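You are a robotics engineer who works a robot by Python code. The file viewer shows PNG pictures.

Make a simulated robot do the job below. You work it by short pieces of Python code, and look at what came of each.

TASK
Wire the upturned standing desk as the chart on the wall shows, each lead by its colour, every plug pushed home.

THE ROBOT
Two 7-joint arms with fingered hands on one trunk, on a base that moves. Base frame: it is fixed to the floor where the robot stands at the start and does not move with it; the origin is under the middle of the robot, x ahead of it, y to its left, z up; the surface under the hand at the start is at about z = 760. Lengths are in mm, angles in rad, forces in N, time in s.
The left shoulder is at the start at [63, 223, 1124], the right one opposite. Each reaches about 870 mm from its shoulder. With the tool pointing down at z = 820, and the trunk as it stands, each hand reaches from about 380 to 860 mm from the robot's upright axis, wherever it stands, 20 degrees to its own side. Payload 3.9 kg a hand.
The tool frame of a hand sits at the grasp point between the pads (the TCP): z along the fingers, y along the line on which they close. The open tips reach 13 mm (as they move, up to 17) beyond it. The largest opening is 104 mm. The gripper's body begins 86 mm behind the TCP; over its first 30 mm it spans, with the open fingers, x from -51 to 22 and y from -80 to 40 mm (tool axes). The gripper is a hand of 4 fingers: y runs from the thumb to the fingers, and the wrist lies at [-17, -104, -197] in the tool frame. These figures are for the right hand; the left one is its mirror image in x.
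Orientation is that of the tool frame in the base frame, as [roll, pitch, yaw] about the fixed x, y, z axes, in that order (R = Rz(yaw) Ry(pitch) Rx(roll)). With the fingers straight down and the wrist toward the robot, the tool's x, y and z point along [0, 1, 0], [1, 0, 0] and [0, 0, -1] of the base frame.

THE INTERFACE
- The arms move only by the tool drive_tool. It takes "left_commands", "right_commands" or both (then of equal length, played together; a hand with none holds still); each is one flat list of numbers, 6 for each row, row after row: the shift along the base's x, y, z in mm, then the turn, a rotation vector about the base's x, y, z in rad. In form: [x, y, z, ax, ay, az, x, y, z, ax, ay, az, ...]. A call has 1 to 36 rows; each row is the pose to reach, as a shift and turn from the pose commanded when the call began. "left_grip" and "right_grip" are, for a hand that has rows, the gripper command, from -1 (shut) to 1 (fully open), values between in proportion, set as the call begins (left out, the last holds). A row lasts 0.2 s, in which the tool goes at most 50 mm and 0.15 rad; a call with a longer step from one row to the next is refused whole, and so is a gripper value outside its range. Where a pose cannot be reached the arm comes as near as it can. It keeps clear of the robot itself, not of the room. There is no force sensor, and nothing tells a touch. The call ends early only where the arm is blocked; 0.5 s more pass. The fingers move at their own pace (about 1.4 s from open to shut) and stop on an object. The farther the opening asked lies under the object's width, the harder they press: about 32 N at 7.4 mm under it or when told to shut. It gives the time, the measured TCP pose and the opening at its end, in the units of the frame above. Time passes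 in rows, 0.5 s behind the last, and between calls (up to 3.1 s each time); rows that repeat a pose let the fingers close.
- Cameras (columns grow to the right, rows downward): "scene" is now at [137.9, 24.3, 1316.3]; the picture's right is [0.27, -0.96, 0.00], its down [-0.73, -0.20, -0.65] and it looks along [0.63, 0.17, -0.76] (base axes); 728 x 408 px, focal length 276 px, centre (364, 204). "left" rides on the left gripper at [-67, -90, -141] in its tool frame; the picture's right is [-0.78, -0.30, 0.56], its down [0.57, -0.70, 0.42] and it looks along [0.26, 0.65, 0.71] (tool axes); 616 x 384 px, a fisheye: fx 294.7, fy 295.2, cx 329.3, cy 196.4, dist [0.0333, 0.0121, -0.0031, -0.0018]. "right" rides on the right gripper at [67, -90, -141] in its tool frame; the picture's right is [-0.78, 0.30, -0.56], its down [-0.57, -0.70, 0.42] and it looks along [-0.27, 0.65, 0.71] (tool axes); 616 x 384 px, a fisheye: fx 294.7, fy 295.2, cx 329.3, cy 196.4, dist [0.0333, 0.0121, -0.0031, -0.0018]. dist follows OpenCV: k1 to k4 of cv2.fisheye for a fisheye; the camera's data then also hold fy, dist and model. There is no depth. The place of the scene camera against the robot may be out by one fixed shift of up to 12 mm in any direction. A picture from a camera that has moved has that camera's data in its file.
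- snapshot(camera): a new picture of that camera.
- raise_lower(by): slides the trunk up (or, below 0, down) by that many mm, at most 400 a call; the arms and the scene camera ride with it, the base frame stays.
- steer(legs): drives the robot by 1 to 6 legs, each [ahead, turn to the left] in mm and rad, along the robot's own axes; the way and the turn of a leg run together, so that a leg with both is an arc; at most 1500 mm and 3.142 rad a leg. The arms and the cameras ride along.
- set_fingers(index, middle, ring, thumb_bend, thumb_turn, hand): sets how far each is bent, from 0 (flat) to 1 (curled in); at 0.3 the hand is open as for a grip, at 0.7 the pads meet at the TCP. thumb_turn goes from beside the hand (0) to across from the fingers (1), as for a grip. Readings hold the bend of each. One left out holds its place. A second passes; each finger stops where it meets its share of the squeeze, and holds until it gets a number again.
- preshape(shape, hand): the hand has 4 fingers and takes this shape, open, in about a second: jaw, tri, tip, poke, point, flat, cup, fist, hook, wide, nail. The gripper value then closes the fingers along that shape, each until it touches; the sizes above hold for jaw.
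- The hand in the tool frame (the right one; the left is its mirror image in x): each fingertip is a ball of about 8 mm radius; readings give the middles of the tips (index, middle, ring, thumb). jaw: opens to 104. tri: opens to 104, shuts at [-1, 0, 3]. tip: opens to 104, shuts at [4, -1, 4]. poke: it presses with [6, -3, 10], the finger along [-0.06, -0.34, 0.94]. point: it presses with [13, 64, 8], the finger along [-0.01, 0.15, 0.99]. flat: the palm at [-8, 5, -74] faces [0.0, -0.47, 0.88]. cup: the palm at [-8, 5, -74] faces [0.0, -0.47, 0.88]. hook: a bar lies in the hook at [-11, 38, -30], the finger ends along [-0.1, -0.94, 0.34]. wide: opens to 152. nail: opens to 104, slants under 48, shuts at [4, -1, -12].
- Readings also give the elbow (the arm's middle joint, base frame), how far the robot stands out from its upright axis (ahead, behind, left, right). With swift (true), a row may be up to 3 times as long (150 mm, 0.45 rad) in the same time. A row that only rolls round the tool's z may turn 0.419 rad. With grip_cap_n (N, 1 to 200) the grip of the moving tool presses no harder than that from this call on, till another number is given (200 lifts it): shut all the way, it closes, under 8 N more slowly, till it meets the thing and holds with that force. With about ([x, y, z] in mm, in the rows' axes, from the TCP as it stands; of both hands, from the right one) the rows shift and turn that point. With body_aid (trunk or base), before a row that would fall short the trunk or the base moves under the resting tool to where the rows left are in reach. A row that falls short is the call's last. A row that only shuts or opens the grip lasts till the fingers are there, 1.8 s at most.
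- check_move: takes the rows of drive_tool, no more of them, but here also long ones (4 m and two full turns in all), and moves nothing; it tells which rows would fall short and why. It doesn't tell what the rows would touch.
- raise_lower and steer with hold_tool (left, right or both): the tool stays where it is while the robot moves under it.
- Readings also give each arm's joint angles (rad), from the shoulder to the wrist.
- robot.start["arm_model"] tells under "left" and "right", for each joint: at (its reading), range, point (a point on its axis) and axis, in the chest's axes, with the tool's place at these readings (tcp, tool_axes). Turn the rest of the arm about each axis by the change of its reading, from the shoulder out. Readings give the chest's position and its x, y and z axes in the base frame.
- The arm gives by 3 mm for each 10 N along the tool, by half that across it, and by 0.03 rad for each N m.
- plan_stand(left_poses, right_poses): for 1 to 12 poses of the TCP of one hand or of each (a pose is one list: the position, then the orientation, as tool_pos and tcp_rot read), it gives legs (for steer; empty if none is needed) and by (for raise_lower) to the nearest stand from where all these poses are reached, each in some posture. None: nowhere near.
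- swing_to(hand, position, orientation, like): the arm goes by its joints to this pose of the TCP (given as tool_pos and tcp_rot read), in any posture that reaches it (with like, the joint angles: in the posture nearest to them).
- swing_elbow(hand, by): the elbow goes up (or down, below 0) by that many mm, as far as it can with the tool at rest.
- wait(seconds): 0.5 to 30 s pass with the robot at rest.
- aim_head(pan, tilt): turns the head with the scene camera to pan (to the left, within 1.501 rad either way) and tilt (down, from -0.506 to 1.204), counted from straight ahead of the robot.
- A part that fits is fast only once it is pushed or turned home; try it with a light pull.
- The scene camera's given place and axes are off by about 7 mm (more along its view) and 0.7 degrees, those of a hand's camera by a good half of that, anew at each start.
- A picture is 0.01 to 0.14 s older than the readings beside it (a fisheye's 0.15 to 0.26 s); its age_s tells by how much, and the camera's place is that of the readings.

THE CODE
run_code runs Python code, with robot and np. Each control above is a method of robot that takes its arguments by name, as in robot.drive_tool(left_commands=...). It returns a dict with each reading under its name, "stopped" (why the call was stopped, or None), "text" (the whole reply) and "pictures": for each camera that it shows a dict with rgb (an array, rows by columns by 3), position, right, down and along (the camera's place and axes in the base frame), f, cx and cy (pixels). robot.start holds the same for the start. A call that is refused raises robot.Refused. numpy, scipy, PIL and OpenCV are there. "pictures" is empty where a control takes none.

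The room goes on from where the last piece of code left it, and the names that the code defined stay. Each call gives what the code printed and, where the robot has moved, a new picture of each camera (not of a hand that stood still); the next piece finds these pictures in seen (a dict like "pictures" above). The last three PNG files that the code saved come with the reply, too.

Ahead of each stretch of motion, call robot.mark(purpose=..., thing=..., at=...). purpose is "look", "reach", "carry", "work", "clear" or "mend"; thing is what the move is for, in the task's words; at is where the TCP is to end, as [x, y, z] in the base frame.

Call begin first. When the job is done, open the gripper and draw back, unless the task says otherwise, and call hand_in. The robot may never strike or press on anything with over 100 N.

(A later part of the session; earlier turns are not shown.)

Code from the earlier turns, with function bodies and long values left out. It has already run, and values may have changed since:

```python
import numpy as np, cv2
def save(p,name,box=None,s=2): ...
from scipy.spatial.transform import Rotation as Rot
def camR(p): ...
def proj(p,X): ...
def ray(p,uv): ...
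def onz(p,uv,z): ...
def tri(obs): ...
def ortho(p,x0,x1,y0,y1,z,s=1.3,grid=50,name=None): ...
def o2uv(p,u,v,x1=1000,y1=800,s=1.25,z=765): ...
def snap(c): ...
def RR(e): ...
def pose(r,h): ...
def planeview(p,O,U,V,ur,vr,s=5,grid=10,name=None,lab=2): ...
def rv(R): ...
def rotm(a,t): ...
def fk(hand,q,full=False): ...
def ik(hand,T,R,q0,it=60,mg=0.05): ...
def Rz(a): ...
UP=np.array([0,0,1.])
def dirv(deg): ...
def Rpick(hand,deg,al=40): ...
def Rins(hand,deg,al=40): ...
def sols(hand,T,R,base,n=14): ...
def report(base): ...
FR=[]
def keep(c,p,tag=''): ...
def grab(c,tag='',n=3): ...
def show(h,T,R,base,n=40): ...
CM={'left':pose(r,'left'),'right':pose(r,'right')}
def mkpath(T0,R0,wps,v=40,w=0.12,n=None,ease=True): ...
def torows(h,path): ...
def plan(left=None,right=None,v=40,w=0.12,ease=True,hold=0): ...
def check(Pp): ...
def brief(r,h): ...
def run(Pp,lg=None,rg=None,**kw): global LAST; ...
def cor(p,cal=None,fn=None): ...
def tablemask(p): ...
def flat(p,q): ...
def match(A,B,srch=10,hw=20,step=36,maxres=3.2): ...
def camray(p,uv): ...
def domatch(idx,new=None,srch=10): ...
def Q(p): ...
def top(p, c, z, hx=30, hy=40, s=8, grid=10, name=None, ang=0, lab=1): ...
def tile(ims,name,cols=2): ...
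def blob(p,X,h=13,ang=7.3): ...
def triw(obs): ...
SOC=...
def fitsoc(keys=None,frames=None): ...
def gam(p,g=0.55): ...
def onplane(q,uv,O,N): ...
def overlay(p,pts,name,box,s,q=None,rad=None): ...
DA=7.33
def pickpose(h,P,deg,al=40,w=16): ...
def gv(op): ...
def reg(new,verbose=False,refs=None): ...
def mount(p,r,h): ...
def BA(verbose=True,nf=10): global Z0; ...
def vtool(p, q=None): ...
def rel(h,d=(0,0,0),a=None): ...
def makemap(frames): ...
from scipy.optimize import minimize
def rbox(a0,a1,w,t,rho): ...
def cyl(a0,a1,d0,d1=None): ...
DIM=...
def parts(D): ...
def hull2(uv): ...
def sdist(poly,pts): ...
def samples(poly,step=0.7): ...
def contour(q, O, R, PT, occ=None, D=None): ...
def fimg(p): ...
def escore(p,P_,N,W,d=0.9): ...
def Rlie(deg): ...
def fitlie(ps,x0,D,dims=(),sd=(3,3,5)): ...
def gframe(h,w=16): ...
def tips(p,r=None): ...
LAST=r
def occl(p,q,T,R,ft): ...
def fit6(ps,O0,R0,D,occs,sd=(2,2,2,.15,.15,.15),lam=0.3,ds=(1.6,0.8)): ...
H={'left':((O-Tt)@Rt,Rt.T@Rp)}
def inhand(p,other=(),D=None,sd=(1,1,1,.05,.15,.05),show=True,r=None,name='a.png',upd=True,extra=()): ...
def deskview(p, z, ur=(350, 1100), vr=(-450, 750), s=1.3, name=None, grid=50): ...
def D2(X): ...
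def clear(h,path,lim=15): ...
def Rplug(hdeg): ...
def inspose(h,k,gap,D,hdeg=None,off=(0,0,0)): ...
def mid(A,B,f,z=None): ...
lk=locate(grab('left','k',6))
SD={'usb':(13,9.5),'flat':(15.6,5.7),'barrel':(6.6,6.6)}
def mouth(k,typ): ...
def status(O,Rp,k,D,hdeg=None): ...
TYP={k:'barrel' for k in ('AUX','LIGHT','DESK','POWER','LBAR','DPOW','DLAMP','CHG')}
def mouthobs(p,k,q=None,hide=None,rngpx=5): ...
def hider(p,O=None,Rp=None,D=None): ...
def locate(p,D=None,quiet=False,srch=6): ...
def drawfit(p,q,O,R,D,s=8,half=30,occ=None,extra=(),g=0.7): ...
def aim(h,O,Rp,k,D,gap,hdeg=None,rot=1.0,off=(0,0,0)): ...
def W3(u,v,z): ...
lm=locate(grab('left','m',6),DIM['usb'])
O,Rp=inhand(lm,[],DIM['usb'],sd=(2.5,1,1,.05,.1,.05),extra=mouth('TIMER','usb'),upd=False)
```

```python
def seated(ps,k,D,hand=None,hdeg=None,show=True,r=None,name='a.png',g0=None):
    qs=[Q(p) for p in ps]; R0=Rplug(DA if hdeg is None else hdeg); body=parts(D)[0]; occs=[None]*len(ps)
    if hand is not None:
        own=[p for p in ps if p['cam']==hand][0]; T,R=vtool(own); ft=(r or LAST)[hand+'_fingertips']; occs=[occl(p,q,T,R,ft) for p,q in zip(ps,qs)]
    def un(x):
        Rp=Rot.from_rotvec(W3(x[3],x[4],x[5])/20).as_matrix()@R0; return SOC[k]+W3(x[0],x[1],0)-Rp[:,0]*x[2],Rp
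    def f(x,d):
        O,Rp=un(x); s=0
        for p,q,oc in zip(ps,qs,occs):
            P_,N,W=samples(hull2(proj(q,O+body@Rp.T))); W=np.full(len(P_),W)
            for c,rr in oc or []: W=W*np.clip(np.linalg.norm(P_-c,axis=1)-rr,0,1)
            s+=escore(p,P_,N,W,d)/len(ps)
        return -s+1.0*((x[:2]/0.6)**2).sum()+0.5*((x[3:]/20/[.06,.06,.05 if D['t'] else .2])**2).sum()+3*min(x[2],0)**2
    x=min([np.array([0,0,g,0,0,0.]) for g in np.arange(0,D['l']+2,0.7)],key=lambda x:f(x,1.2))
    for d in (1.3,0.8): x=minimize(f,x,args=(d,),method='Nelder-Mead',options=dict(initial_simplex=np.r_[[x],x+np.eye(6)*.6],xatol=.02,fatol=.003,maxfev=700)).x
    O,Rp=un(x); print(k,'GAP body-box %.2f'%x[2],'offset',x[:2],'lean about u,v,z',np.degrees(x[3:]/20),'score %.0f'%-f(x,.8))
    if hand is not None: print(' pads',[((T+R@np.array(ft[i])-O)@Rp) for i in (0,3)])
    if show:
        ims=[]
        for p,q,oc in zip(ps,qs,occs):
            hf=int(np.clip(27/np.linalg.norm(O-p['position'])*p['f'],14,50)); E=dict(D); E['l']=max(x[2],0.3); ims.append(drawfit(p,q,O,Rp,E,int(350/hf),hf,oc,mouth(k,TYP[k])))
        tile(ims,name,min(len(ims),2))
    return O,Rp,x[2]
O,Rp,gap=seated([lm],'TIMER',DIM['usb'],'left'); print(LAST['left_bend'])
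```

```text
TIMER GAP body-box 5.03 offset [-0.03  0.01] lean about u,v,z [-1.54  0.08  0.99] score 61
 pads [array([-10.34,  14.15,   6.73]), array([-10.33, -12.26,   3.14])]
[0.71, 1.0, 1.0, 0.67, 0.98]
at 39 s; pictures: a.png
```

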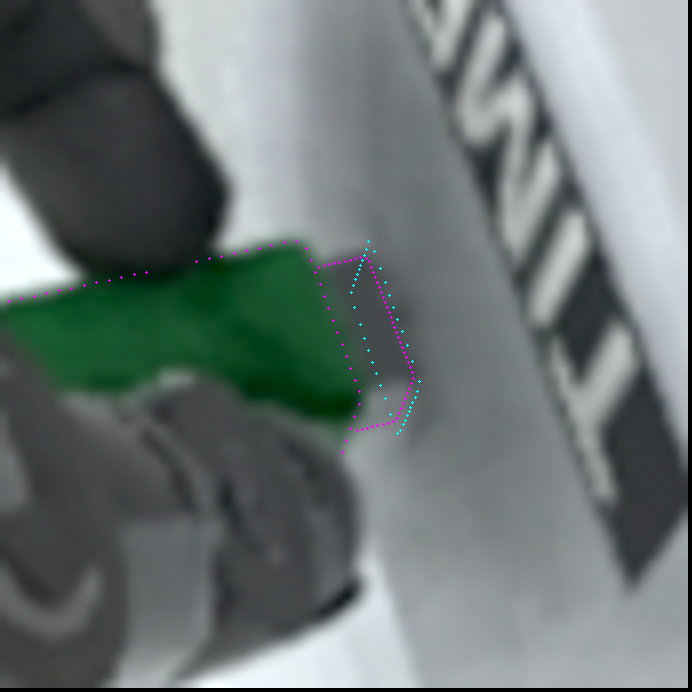

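```python
robot.mark(purpose="mend",thing="green plug in TIMER: firmer grip",at=[983,4,826])
Pp=plan(left=[rel('left',W3(3.5,0,10.5))],v=8)
c=check(plan(left=[rel('left',W3(3.5,0,10.5)),rel('left',W3(4.5,0,-3))],v=8))
r=robot.set_fingers(index=0.63,thumb_bend=0.59,hand='left'); LAST=r; brief(r,'left')
r=run(Pp,grip_cap_n=40)
ln=locate(grab('left','n',6),DIM['usb'])
O,Rp,gap=seated([ln],'TIMER',DIM['usb'],'left'); print(LAST['left_bend'])
```

```text
left hand would fall short: row 1, 3, 4, 5 (row 1: the arm is stretched; short by 4.0 mm and 0.0 rad; the last pose is in reach with the trunk moved by -50.0 mm; with body_aid the robot looks for a place from which the rows are in reach)
left fingertips at the last pose, as now bent (base frame): [[982.0, -6.0, 806.0], [945.0, 5.0, 855.0], [952.0, 11.0, 873.0], [980.0, 21.0, 805.0]]
left pos [978.3   3.8 816.4] err [-1.53 -0.26  1.12] rot err mrad [ 2.  3. -2.] open 33.6 idx [-8.1 18.4  1.9] thumb [ -6.3 -30.3   4.3] elbow [509.7, 243.4, 1028.5] q [1.288, 0.059, -1.723, 0.248, 0.86, -0.112, -0.021] chest z 1121.2
['left hand out of reach, approached as far as the arm can: row 1 (row 1: the arm is stretched; short by 6.0 mm and 0.0 rad)', "left joints allow a turn about the tool's z of: [0.0, 0.0]"]
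left pos [978.4   3.7 816.8] err [-4.9  -0.81 -8.98] rot err mrad [ 2.  3. -2.] open 24.3 idx [-8.  17.2  3.6] thumb [ -8.9 -21.9   2.7] elbow [509.5, 241.1, 1028.1] q [1.288, 0.059, -1.723, 0.248, 0.86, -0.112, -0.021] chest z 1121.3
locate left 21 med px 0.13 {'BUMP': [-0.0, 0.0]} fn [-0.03 -1.53  0.31  0.66 -1.99  0.53] sd [0.07 0.1  0.09]
TIMER GAP body-box 4.74 offset [0.09 0.14] lean about u,v,z [-2.43  0.   -0.01] score 68
 pads [array([-6.13, 22.11,  2.2 ]), array([ -5.27, -16.65,   7.47])]
[0.62, 1.0, 1.0, 0.6, 0.95]
at 41 s; pictures: scene, left, a.png
```

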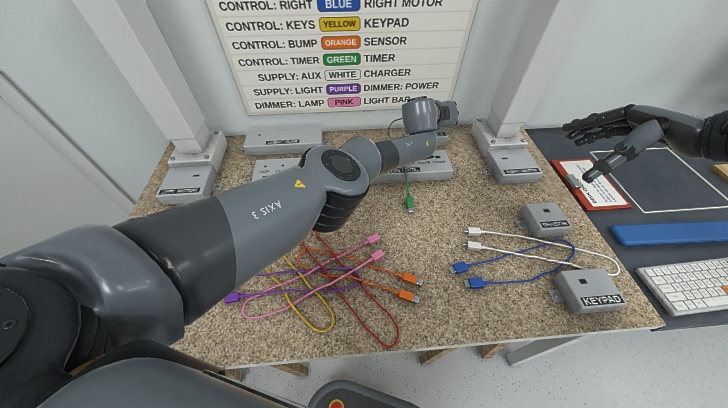

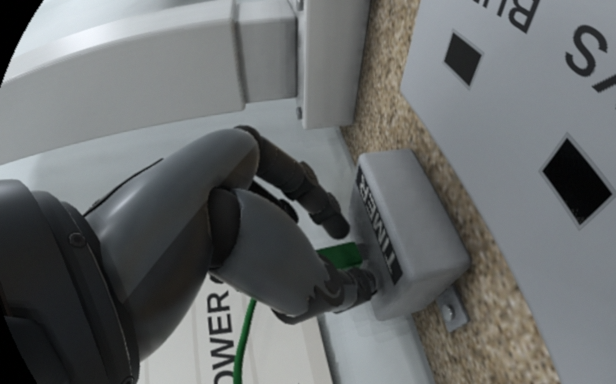

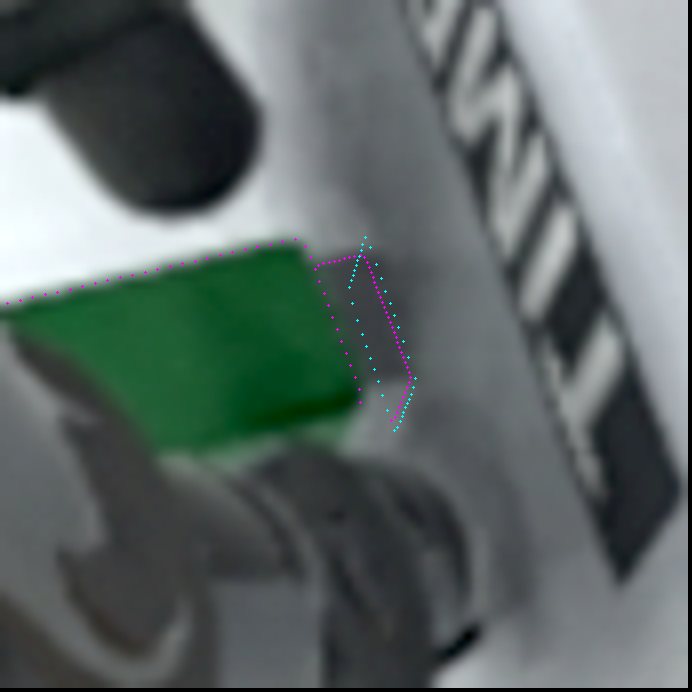

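```python
r=robot.raise_lower(by=-55,hold_tool='both'); LAST=r; print(r['stopped'])
CM={h:pose(r,h) for h in CM}
brief(r,'left');brief(r,'right')
def ok(Pp):
    c=robot.check_move(**{h+'_commands':torows(h,p) for h,p in Pp.items()}); good='every row is in reach' in c['text']
    if not good: print(c['text'])
    return good
ln=locate(grab('left','n',6),DIM['usb'])
O,Rp,gap=seated([ln],'TIMER',DIM['usb'],'left'); print(LAST['left_bend'])
print(ok(plan(left=[rel('left',W3(5,0,12)),rel('left',W3(6,0,-3))],v=8)))
```

```text
None
left pos [977.2   5.9 817.4] err [0. 0. 0.] rot err mrad [0. 0. 0.] open 29.4 idx [-8.  17.2  3.6] thumb [ -7.7 -27.    4.4] elbow [545.0, 301.6, 1003.5] q [1.292, 0.309, -1.429, 0.674, 0.545, -0.328, 0.035] chest z 1067.1
right pos [ 648.8 -171.8  989.8] err [0. 0. 0.] rot err mrad [0. 0. 0.] open 104.0 idx [12.6 59.3  2.7] thumb [  0.  -60.5   1.2] elbow [187.0, -340.7, 1079.8] q [0.754, 1.492, -0.651, 1.642, -1.059, 0.836, -2.833] chest z 1067.1
locate left 22 med px 0.14 {'BUMP': [-0.1, 0.1]} fn [-0.32 -2.48  0.62  0.5  -2.26  0.19] sd [0.07 0.1  0.09]
TIMER GAP body-box 5.18 offset [-0.1  -0.21] lean about u,v,z [ 0.24 -1.51  0.2 ] score 65
 pads [array([-7.31, 22.34,  2.33]), array([ -4.27, -21.62,   5.94])]
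[0.62, 1.0, 1.0, 0.59, 0.95]
True
at 43 s; pictures: scene, left, a.png
```

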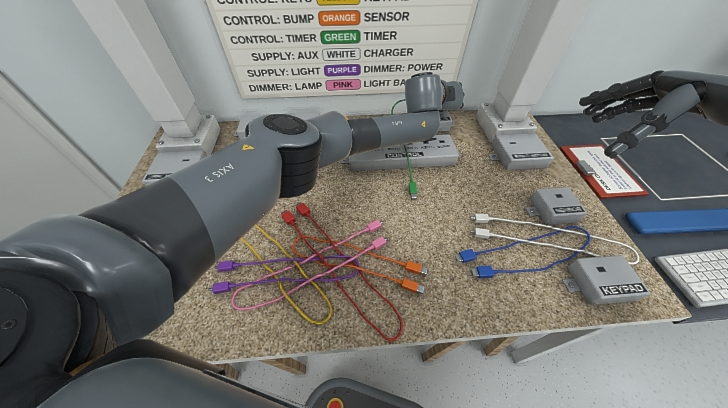

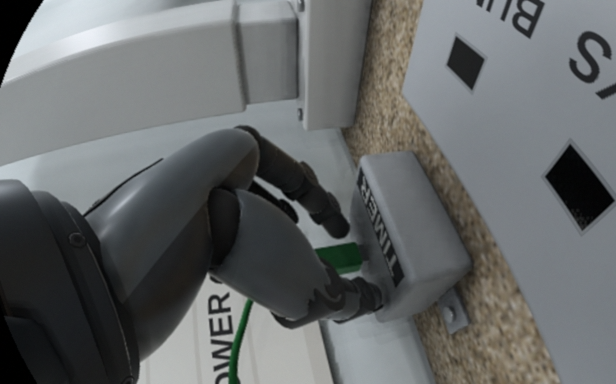

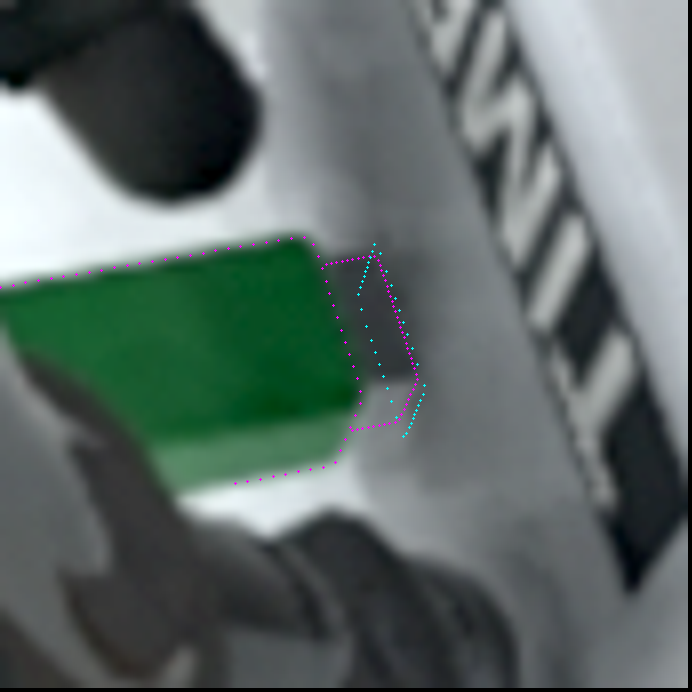

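```python
r=run(plan(left=[rel('left',W3(4,4,12.5))],v=8),grip_cap_n=40)
r=robot.set_fingers(index=0.70,thumb_bend=0.85,hand='left'); LAST=r; brief(r,'left'); print(LAST['left_bend'])
ln=locate(grab('left','n',6),DIM['usb'])
O,Rp,gap=seated([ln],'TIMER',DIM['usb'],'left')
```

```text
["left joints allow a turn about the tool's z of: [0.0, -1.047]"]
left pos [980.5  10.  828.5] err [-0.16 -0.38 -1.4 ] rot err mrad [0. 0. 0.] open 26.0 idx [-8.  17.2  3.6] thumb [ -9.1 -24.1   3. ] elbow [548.2, 306.4, 1010.3] q [1.309, 0.337, -1.433, 0.709, 0.585, -0.342, 0.01] chest z 1067.0
left pos [982.5  16.3 827.2] err [ 1.84  5.92 -2.7 ] rot err mrad [ 3. -2.  3.] open 12.9 idx [-9.2 24.3  8.1] thumb [-7.7 -2.1 -2.1] elbow [548.2, 306.8, 1006.7] q [1.307, 0.344, -1.436, 0.709, 0.595, -0.339, -0.002] chest z 1067.2
[0.54, 1.0, 1.0, 0.68, 0.97]
locate left 32 med px 0.17 {} fn [-1.1  -3.11 -0.43 -2.39  0.46  1.51] sd [0.18 0.18 0.21]
TIMER GAP body-box 5.53 offset [ 0.03 -0.26] lean about u,v,z [ 4.85  0.1  -1.02] score 61
 pads [array([-15.33,  16.11,  -8.76]), array([-19.03, -10.06,   1.48])]
at 45 s; pictures: scene, left, a.png
```

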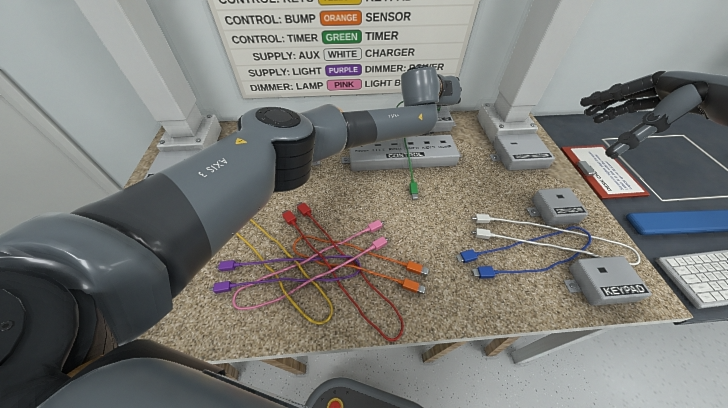

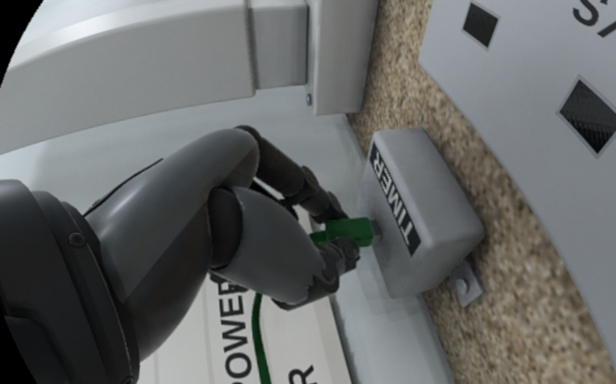

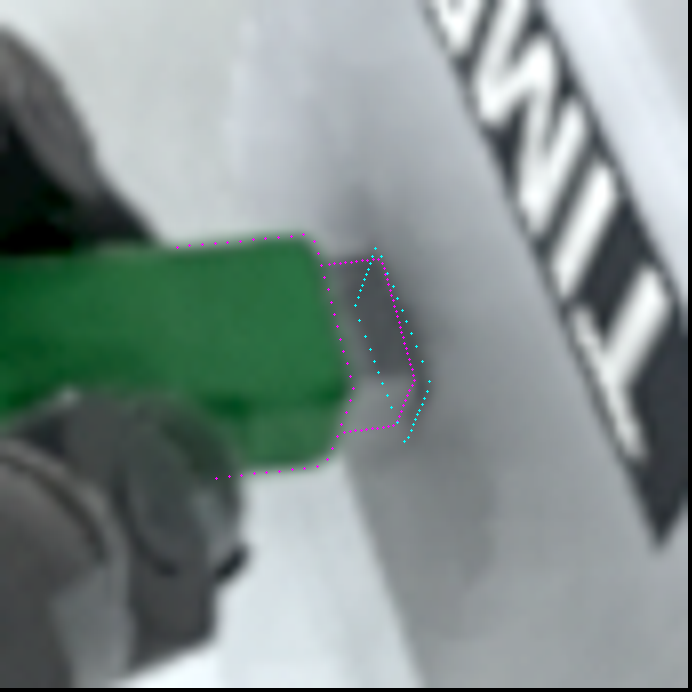

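```python
r=run(plan(left=[rel('left')],hold=1),lg=gv(28),grip_cap_n=25); print(r['left_shape'],r['left_fingertips'])
ln=locate(grab('left','n',6),DIM['usb'])
O,Rp,gap=seated([ln],'TIMER',DIM['usb'],'left')
```

```text
["left joints allow a turn about the tool's z of: [0.0, -1.047]"]
left pos [980.4   9.1 828.8] err [-0.26 -1.28 -1.1 ] rot err mrad [-2.  0.  1.] open 28.9 idx [-8.6 22.1  3.5] thumb [  0.1 -24.    3.8] elbow [550.2, 307.7, 1010.8] q [1.309, 0.339, -1.431, 0.712, 0.585, -0.344, 0.009] chest z 1067.4
tip [[-8.6, 22.1, 3.5], [10.7, -4.3, -45.4], [29.4, -6.6, -53.4], [0.1, -24.0, 3.8]]
locate left 28 med px 0.22 {'BUMP': [-0.1, 0.1]} fn [-0.35 -1.4   1.02  0.51 -3.3   0.67] sd [0.09 0.1  0.1 ]
TIMER GAP body-box 5.71 offset [ 0.02 -0.09] lean about u,v,z [ 4.12 -0.5  -0.02] score 61
 pads [array([-20.21,  19.38,  -2.66]), array([-20.68, -27.53,  -3.54])]
at 47 s; pictures: scene, left, a.png
```

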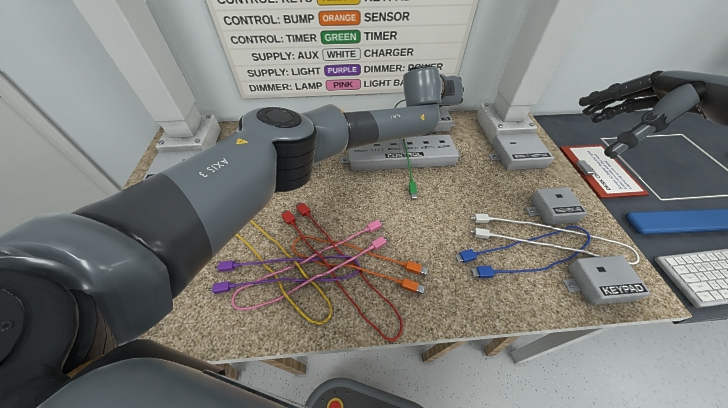

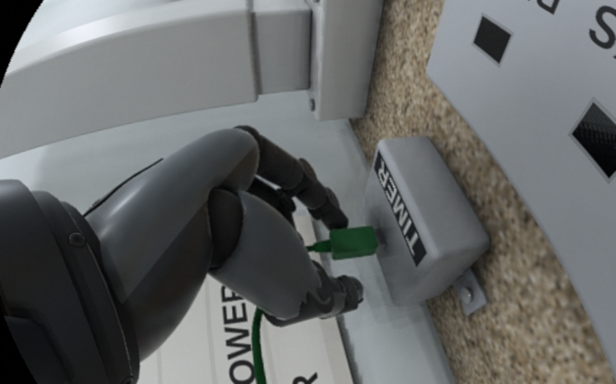

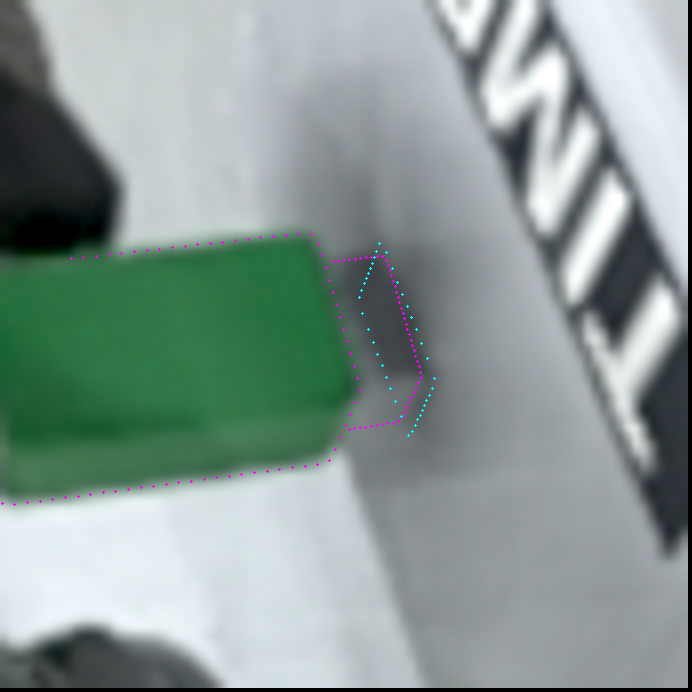

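```python
def gframe(h,skew=13):
    sg=1 if h=='left' else -1; s=np.radians(skew); y=np.array([-np.sin(s)*sg,np.cos(s),0.03]); y/=np.linalg.norm(y)
    z=UP-y*y[2]; z/=np.linalg.norm(z)
    return np.array([(-8+15*np.tan(s)*(0.85 if skew>14 else 1.1))*sg,-1,3.6]),np.array([np.cross(y,z),y,z]).T
def pickpose(h,P,deg,al=40,skew=13):
    g0,G=gframe(h,skew); R=Rpick(h,deg,al)@G.T; return np.array(P,float)-R@g0,R
def standpose(h,P,deg,al=40,skew=13):
    g0,G=gframe(h,skew); R=Rins(h,deg,al)@G.T; return np.array(P,float)-R@g0,R
def viavis(p,goal):
    h=p['cam']; T,R=vtool(p); Tc,Rc=CM[h]; return Tc+goal[0]-T,goal[1]@R.T@Rc
goal=standpose('left',SOC['TIMER']+W3(0,-0.7,5.7+17),DA,40,20)
Pp=plan(left=[viavis(ln,goal)],v=8,w=0.1); clear('left',Pp['left'],25)
assert ok(Pp); r=run(Pp)
r=run(plan(left=[rel('left')],hold=1),lg=-1,grip_cap_n=25); print(r['left_bend'])
ln=locate(grab('left','n',6),DIM['usb'])
O,Rp,gap=seated([ln],'TIMER',DIM['usb'],'left')
```

```text
clear left [(15.9, ('thIP', 'TIMER'), 4), (22.3, ('idxDIP', 'TIMER'), 0), (23.0, ('cam', 'CONTROL'), 4)]
["left joints allow a turn about the tool's z of: [0.175, -0.175]"]
left pos [978.2   7.8 823.4] err [ 0.52 -0.34 -2.14] rot err mrad [ 2.  1. -2.] open 28.9 idx [-8.6 22.1  3.5] thumb [  0.1 -24.    3.8] elbow [534.4, 315.2, 969.5] q [1.143, 0.307, -1.131, 0.707, 0.091, -0.3, 0.353] chest z 1067.4
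["left joints allow a turn about the tool's z of: [0.175, -0.175]"]
left pos [978.5   6.  822.7] err [ 0.82 -2.14 -2.84] rot err mrad [ 2.  1. -2.] open 8.2 idx [-8.  10.9  3.5] thumb [  2.9 -13.6   2. ] elbow [536.8, 314.1, 966.2] q [1.141, 0.304, -1.127, 0.702, 0.084, -0.298, 0.356] chest z 1067.6
[0.67, 0.97, 0.99, 0.66, 1.0]
locate left 17 med px 0.13 {} fn [ 0.09 -1.26  2.17 -1.43 -0.02 -0.39] sd [0.35 0.43 0.39]
TIMER GAP body-box 5.94 offset [0.13 0.25] lean about u,v,z [ 1.23 -0.83 -0.15] score 58
 pads [array([-15.79,  14.41,   1.86]), array([-17.06, -12.4 ,   1.08])]
at 50 s; pictures: scene, left, a.png
```

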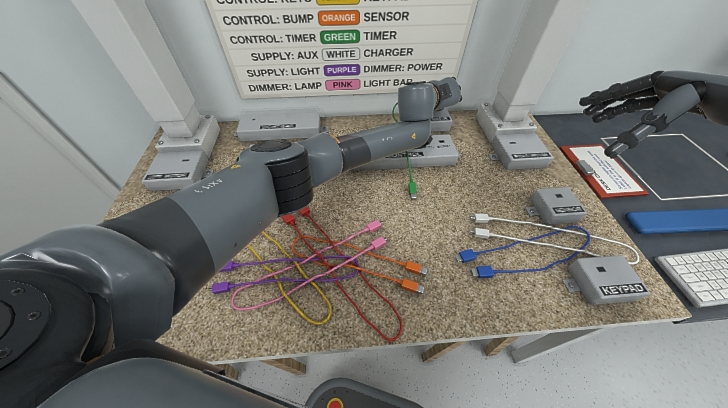

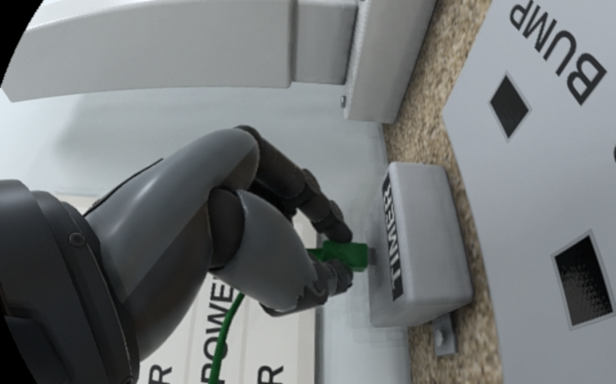

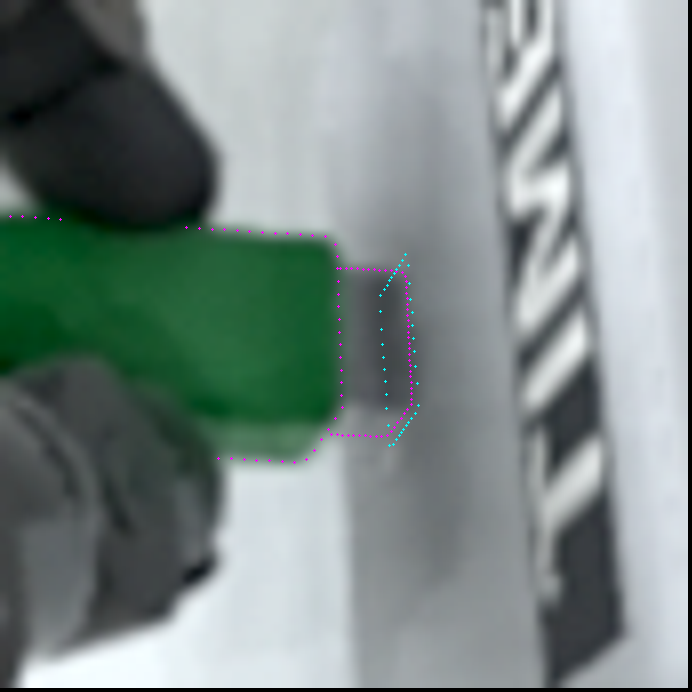

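```python
robot.mark(purpose="work",thing="green plug into TIMER",at=[978,6,816])
Pp=plan(left=[rel('left',W3(0.2,-1.3,-2)),rel('left',W3(1.0,-1.3,-11))],v=2.7,hold=1); assert ok(Pp); r=run(Pp)
ln=locate(grab('left','n',6),DIM['usb'])
O,Rp,gap=seated([ln],'TIMER',DIM['usb'],'left')
```

```text
["left joints allow a turn about the tool's z of: [0.0, 0.0]"]
left pos [977.5   4.6 821. ] err [-1.34 -2.38  6.46] rot err mrad [-3. -8.  2.] open 8.1 idx [-8.  10.9  3.5] thumb [  2.8 -13.    1.8] elbow [531.6, 302.5, 967.7] q [1.141, 0.264, -1.103, 0.637, 0.038, -0.271, 0.37] chest z 1068.0
locate left 14 med px 0.05 {'BUMP': [0.0, 0.0]} fn [-0.3  -0.98  1.61  1.48  0.98  0.39] sd [0.22 0.24 0.29]
TIMER GAP body-box 6.13 offset [-0.   -0.04] lean about u,v,z [ 3.7  -2.26  0.05] score 59
 pads [array([-14.62,  15.19,   0.91]), array([-14.98, -11.08,   0.31])]
at 52 s; pictures: scene, a.png
```

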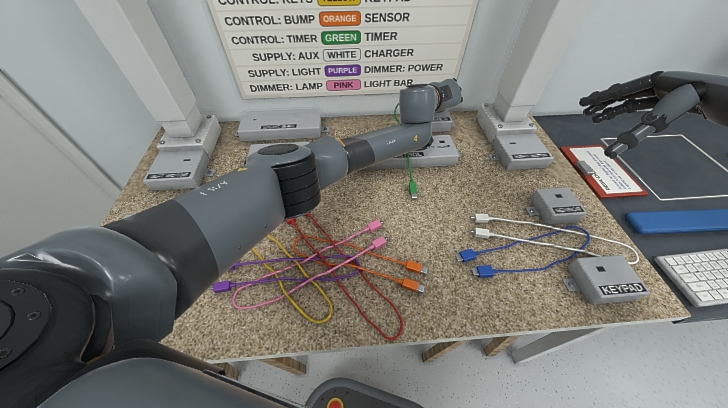

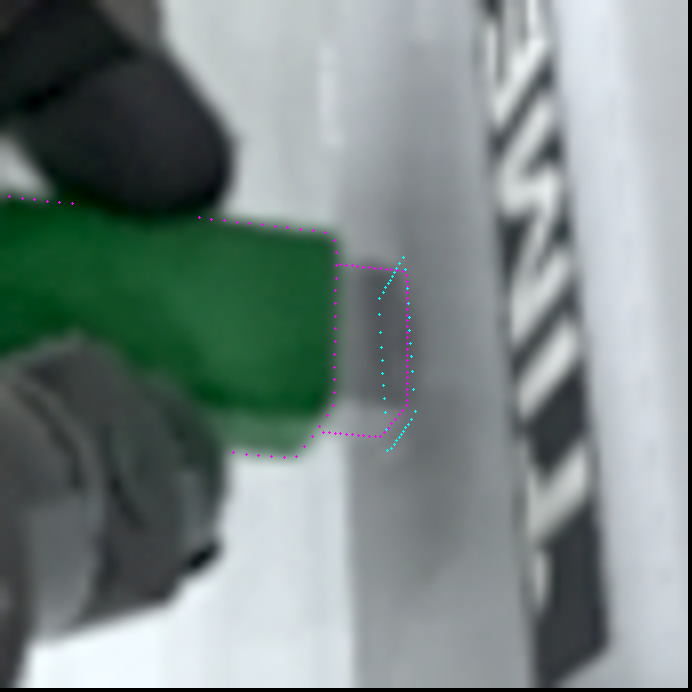

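```python
ims=[top(p,SOC[k],798.38,12,14,25,grid=2,ang=DA,lab=2) for p,k in ((gam(lm),'KEYS'),(gam(lm),'BUMP'),(gam(ln),'KEYS'),(gam(lk),'BUMP'))]
tile(ims,'a.png',2)
rn=locate(grab('right','n',8)); save(rn,'b.png',(170,120,330,330),6)
print(Q(ln)['position'],D2(Q(ln)['position']))
```

```text
locate right 320 med px 0.04 3 fn [ 0.78  0.94  0.53 -0.13 -0.6  -0.83] sd [0.19 0.16 0.16]
[802.96  48.01 840.91] [802.52 -54.82 840.91]
at 52 s; pictures: a.png, b.png
```

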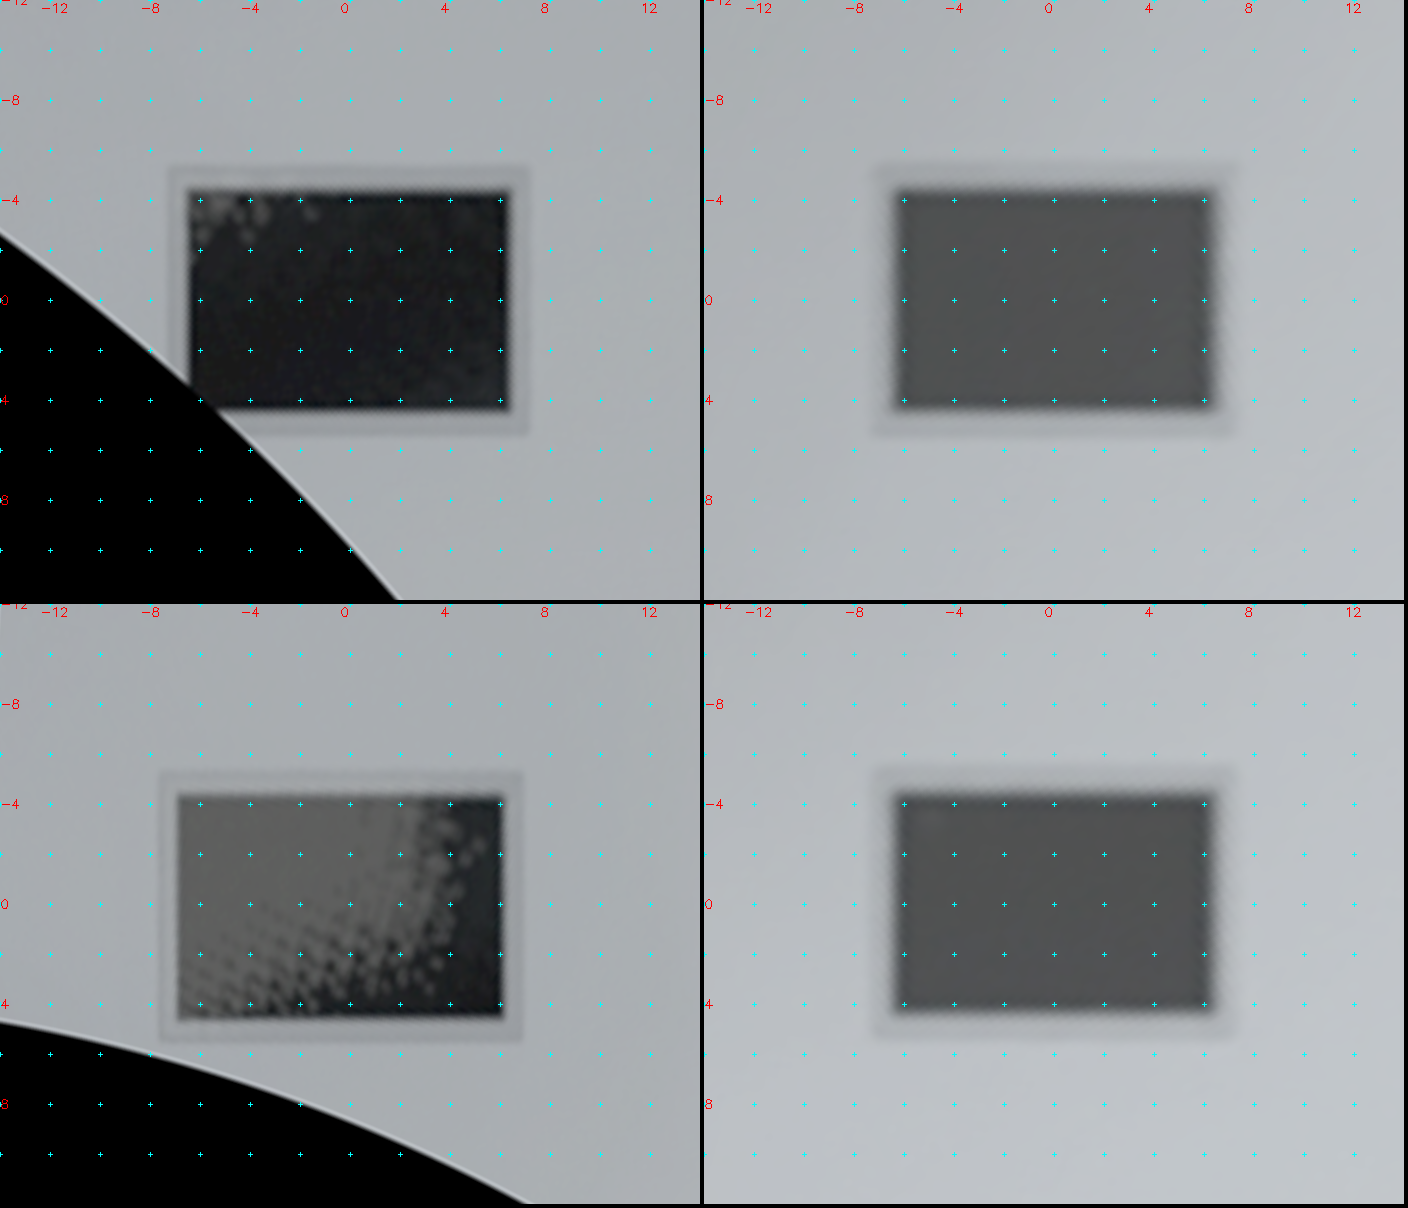

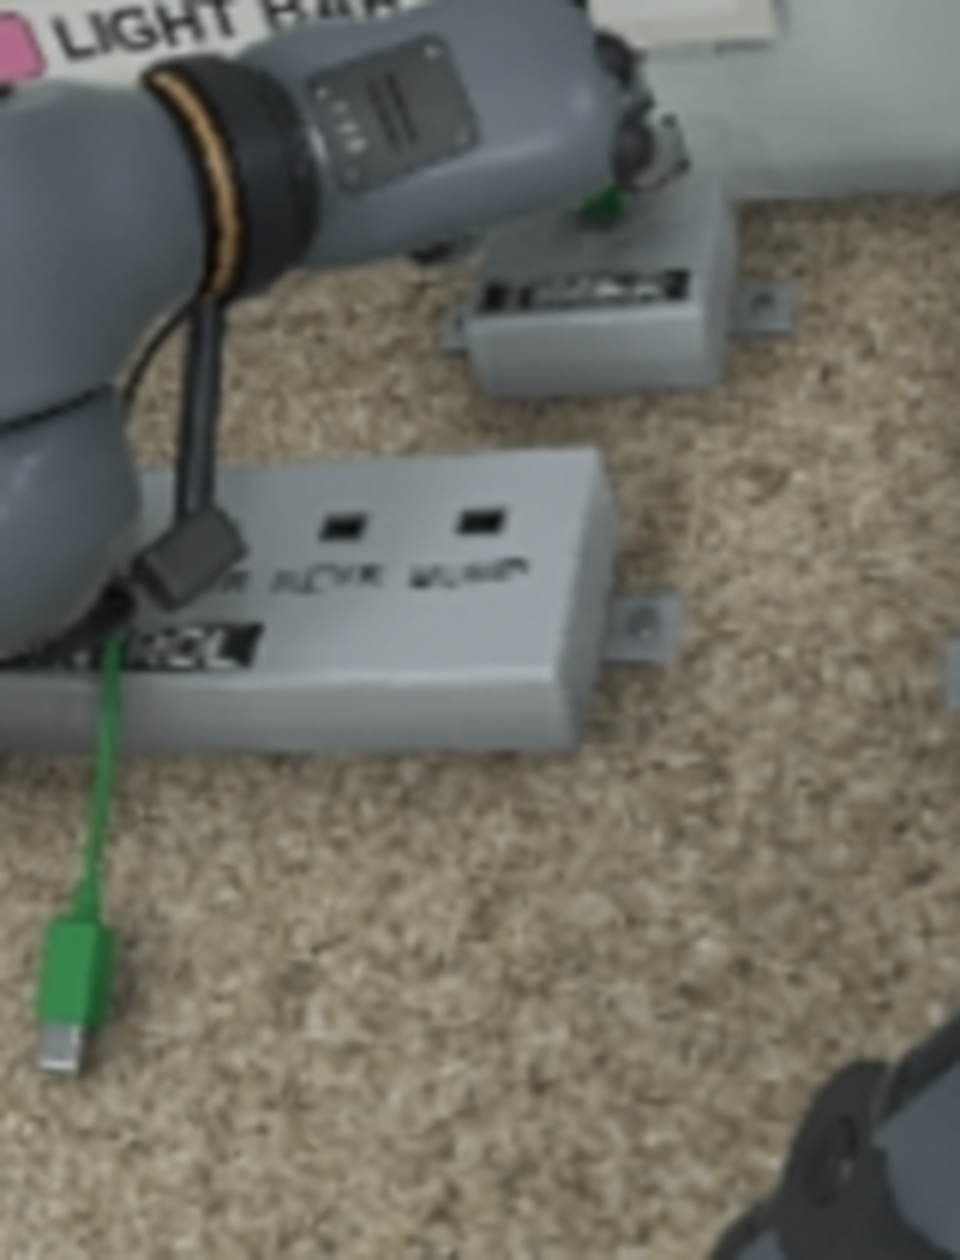

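```python
SD['usb']=(12.8,8.8)
Pp=plan(left=[rel('left',W3(0.5,1.0,3)),rel('left',W3(0.9,2.0,2))],v=1.6,hold=1); assert ok(Pp); r=run(Pp)
ln=locate(grab('left','n',6),DIM['usb'])
O,Rp,gap=seated([ln],'TIMER',DIM['usb'],'left')
```

```text
["left joints allow a turn about the tool's z of: [0.0, 0.0]"]
left pos [978.4   4.5 822.5] err [-1.07 -4.57  5.96] rot err mrad [-3. -7. -4.] open 8.1 idx [-8.  10.9  3.5] thumb [  1.4 -12.3   1.8] elbow [536.9, 309.4, 966.9] q [1.143, 0.278, -1.112, 0.653, 0.058, -0.272, 0.361] chest z 1068.2
locate left 12 med px 0.07 {'BUMP': [0.0, 0.0]} fn [-0.18 -1.01  0.34  1.83  0.54  2.25] sd [0.25 0.28 0.34]
TIMER GAP body-box 5.97 offset [0.07 0.09] lean about u,v,z [ 2.72 -1.11 -0.06] score 59
 pads [array([-14.93,  14.8 ,   0.71]), array([-14.97, -10.29,   0.85])]
at 53 s; pictures: scene, a.png
```

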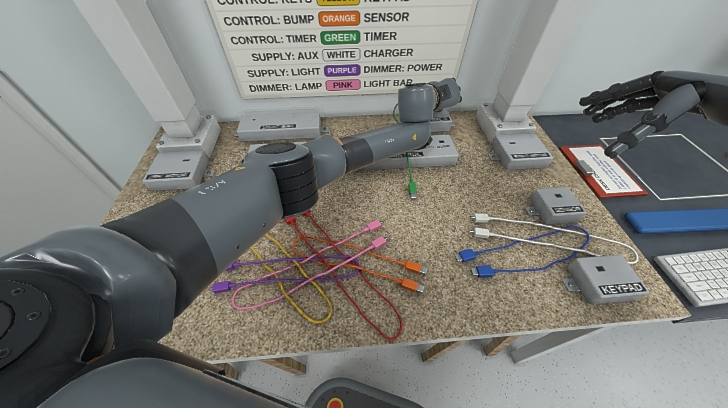

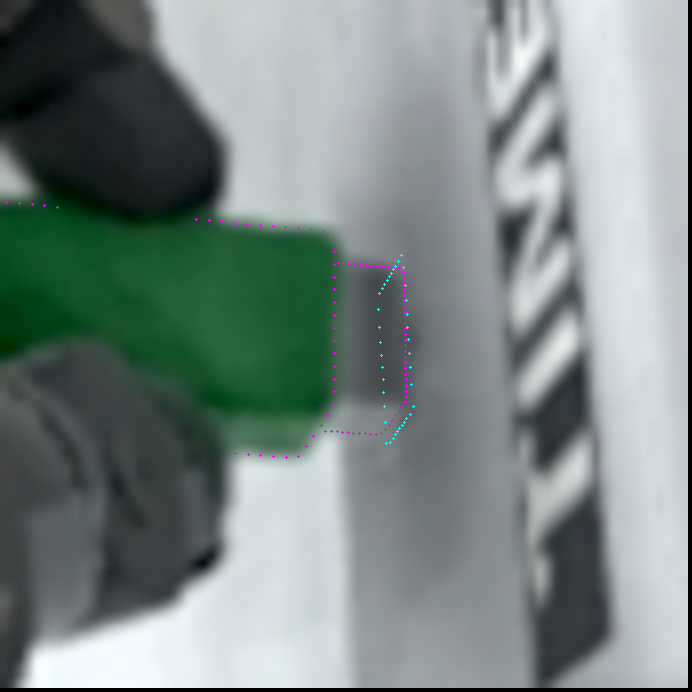

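```python
ns=[p for p in FR if p['cam']=='left' and p['tag']=='n']; print(len(ns))
cms=[CM['left'][0]-W3(1.9,0.7,-9),CM['left'][0]-W3(0.9,2,2),CM['left'][0]]
for p,c in zip(ns[-3:],cms):
    T,R=vtool(p); print('vis pos',D2(T),'vis-cmd',D2(T-c),'rot',D2(rv(R@CM['left'][1].T))*1e3)
_grab=grab
def grab(c,tag='',n=6):
    p=_grab(c,tag,n); p['cm']=CM.get(c); p['r']=LAST; return p
def verr(p):
    T,R=vtool(p); print('vis-cmd (u,v,z)',D2(T-p['cm'][0]),'rot mrad',(D2(rv(R@p['cm'][1].T))*1e3).round(1)); return T-p['cm'][0]
```

```text
7
vis pos [ 970.11 -119.93  824.66] vis-cmd [-0.61 -3.27 -0.88] rot [-0.51  2.16 -4.22]
vis pos [ 970.36 -121.84  822.94] vis-cmd [-1.37 -3.88  8.4 ] rot [-0.81 -7.57  2.81]
vis pos [ 971.05 -120.98  823.4 ] vis-cmd [-1.58 -5.01  6.86] rot [-2.67 -4.    0.66]
at 53 s; pictures: none, as the robot has not moved
```

```python
def relrot(h,d,a,C):
    T,R=CM[h]; dR=Rot.from_rotvec(a).as_matrix(); Tv=T+0; return C+dR@(T-C)+np.array(d),dR@R
C=CM['left'][0]+CM['left'][1]@np.array([-3,-1,3.])
A1=rel('left',W3(-0.6,-2.5,7)); A2=relrot('left',W3(-0.3,-2.2,11),W3(np.radians(-2.7),0,0),C)
Pp=plan(left=[A1,A2],v=3,hold=1); assert ok(Pp); r=run(Pp)
ln=locate(grab('left','n',6),DIM['usb']); verr(ln)
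O,Rp,gap=seated([ln],'TIMER',DIM['usb'],'left')
```

```text
["left joints allow a turn about the tool's z of: [0.0, 0.0]"]
left pos [978.3   7.6 823.6] err [-1.13  0.54 -3.92] rot err mrad [ 1. -0.  4.] open 8.0 idx [-8.  10.9  3.5] thumb [  1.3 -12.9   1.9] elbow [532.9, 309.2, 960.4] q [1.114, 0.281, -1.051, 0.675, -0.014, -0.262, 0.4] chest z 1068.9
locate left 14 med px 0.08 {'BUMP': [0.0, 0.0]} fn [-1.54 -1.65  2.09  0.56  0.06  0.91] sd [0.22 0.26 0.3 ]
vis-cmd (u,v,z) [-0.1  -1.31 -2.01] rot mrad [1.3 1.9 5.7]
TIMER GAP body-box 6.18 offset [0.13 0.32] lean about u,v,z [-1.34  0.04  0.39] score 57
 pads [array([-16.31,  15.03,   0.08]), array([-16.73, -10.57,   0.25])]
at 55 s; pictures: scene, a.png
```

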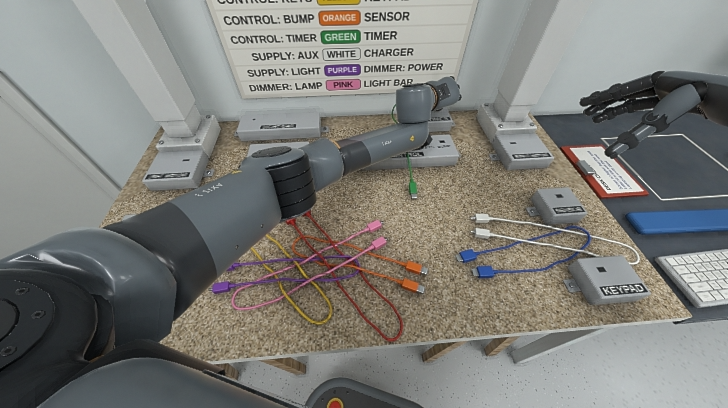

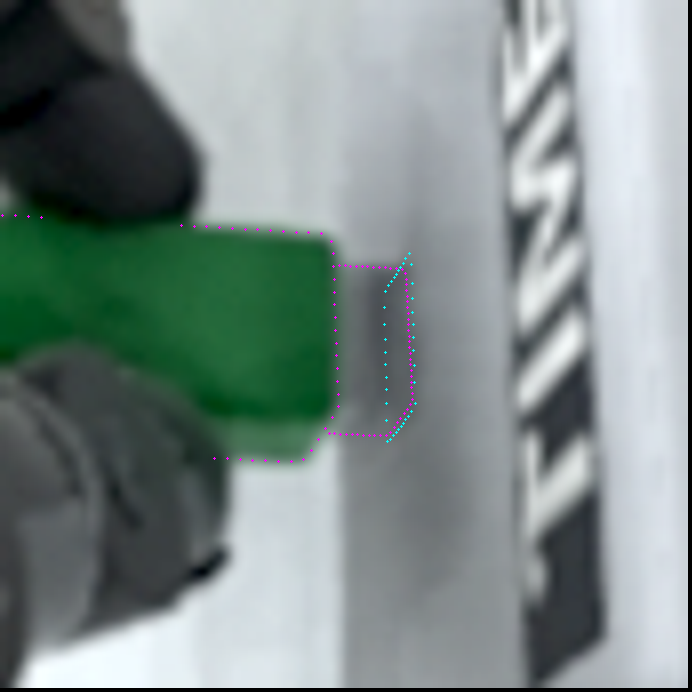

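```python
Pp=plan(left=[rel('left',W3(0.6,0,-9))],v=2.3,hold=1); assert ok(Pp); r=run(Pp)
ln=locate(grab('left','n',6),DIM['usb']); verr(ln)
O,Rp,gap=seated([ln],'TIMER',DIM['usb'],'left')
```

```text
["left joints allow a turn about the tool's z of: [0.0, 0.0]"]
left pos [978.6   5.7 821.8] err [-1.43 -1.43  3.28] rot err mrad [-2. -8.  3.] open 8.1 idx [-8.  10.9  3.5] thumb [  2.5 -13.    1.4] elbow [529.5, 307.3, 959.9] q [1.108, 0.26, -1.025, 0.641, -0.056, -0.239, 0.41] chest z 1067.8
locate left 10 med px 0.07 {'BUMP': [0.0, 0.0]} fn [-0.65 -1.62  1.14  0.43  0.38  0.36] sd [0.26 0.31 0.34]
vis-cmd (u,v,z) [-0.92 -2.62  5.3 ] rot mrad [-3.1 -6.9  3.9]
TIMER GAP body-box 5.89 offset [-0.01 -0.06] lean about u,v,z [ 0.72 -0.63  0.15] score 57
 pads [array([-15.51,  15.17,  -0.16]), array([-16.  , -11.02,  -0.26])]
at 57 s; pictures: scene, a.png
```

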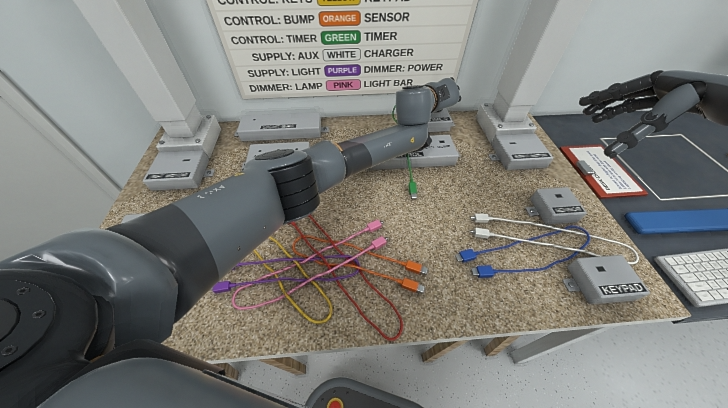

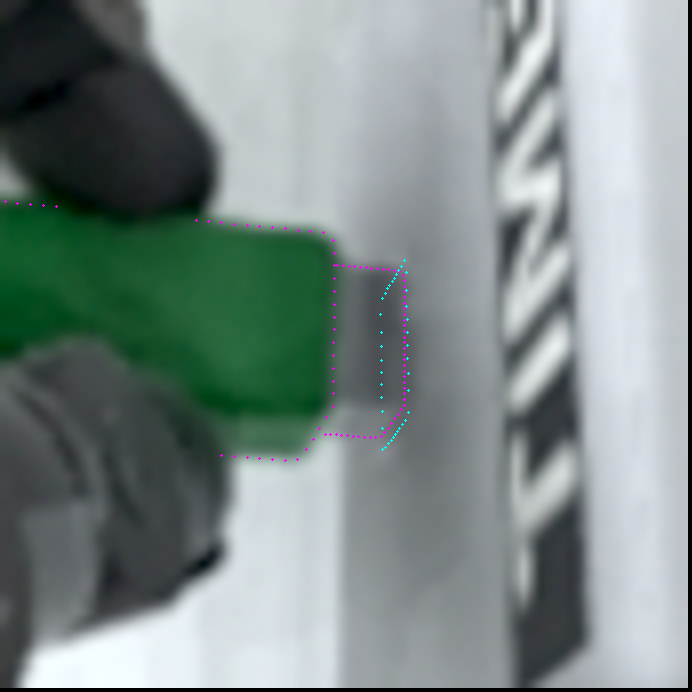

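```python
robot.mark(purpose="mend",thing="green plug: draw out and enter afresh",at=[978,7,835])
T,R=vtool(ln); H['left']=((O-T)@R,R.T@Rp)
Pp=plan(left=[rel('left',W3(-0.6,0,12))],v=3,hold=1); assert ok(Pp); r=run(Pp)
ln=locate(grab('left','n',6),DIM['usb']); verr(ln)
O,Rp,gap=seated([ln],'TIMER',DIM['usb'],'left')
```

```text
["left joints allow a turn about the tool's z of: [0.175, 0.0]"]
left pos [979.7   8.5 824.5] err [ 0.27  1.44 -6.02] rot err mrad [2. 1. 2.] open 8.0 idx [-8.  10.9  3.5] thumb [ -0.6 -14.1   3.9] elbow [534.1, 315.8, 962.7] q [1.115, 0.288, -1.054, 0.684, 0.0, -0.267, 0.391] chest z 1067.5
locate left 14 med px 0.08 {'BUMP': [0.0, 0.0]} fn [-1.5  -2.27  1.32  0.64  1.89  0.41] sd [0.21 0.26 0.31]
vis-cmd (u,v,z) [ 0.02 -0.98 -4.31] rot mrad [3.  1.4 4.2]
TIMER GAP body-box 6.27 offset [0.13 0.31] lean about u,v,z [-1.87  0.75  0.02] score 59
 pads [array([-16.77,  14.91,   0.17]), array([-14.49, -11.07,   0.32])]
at 58 s; pictures: scene, a.png
```

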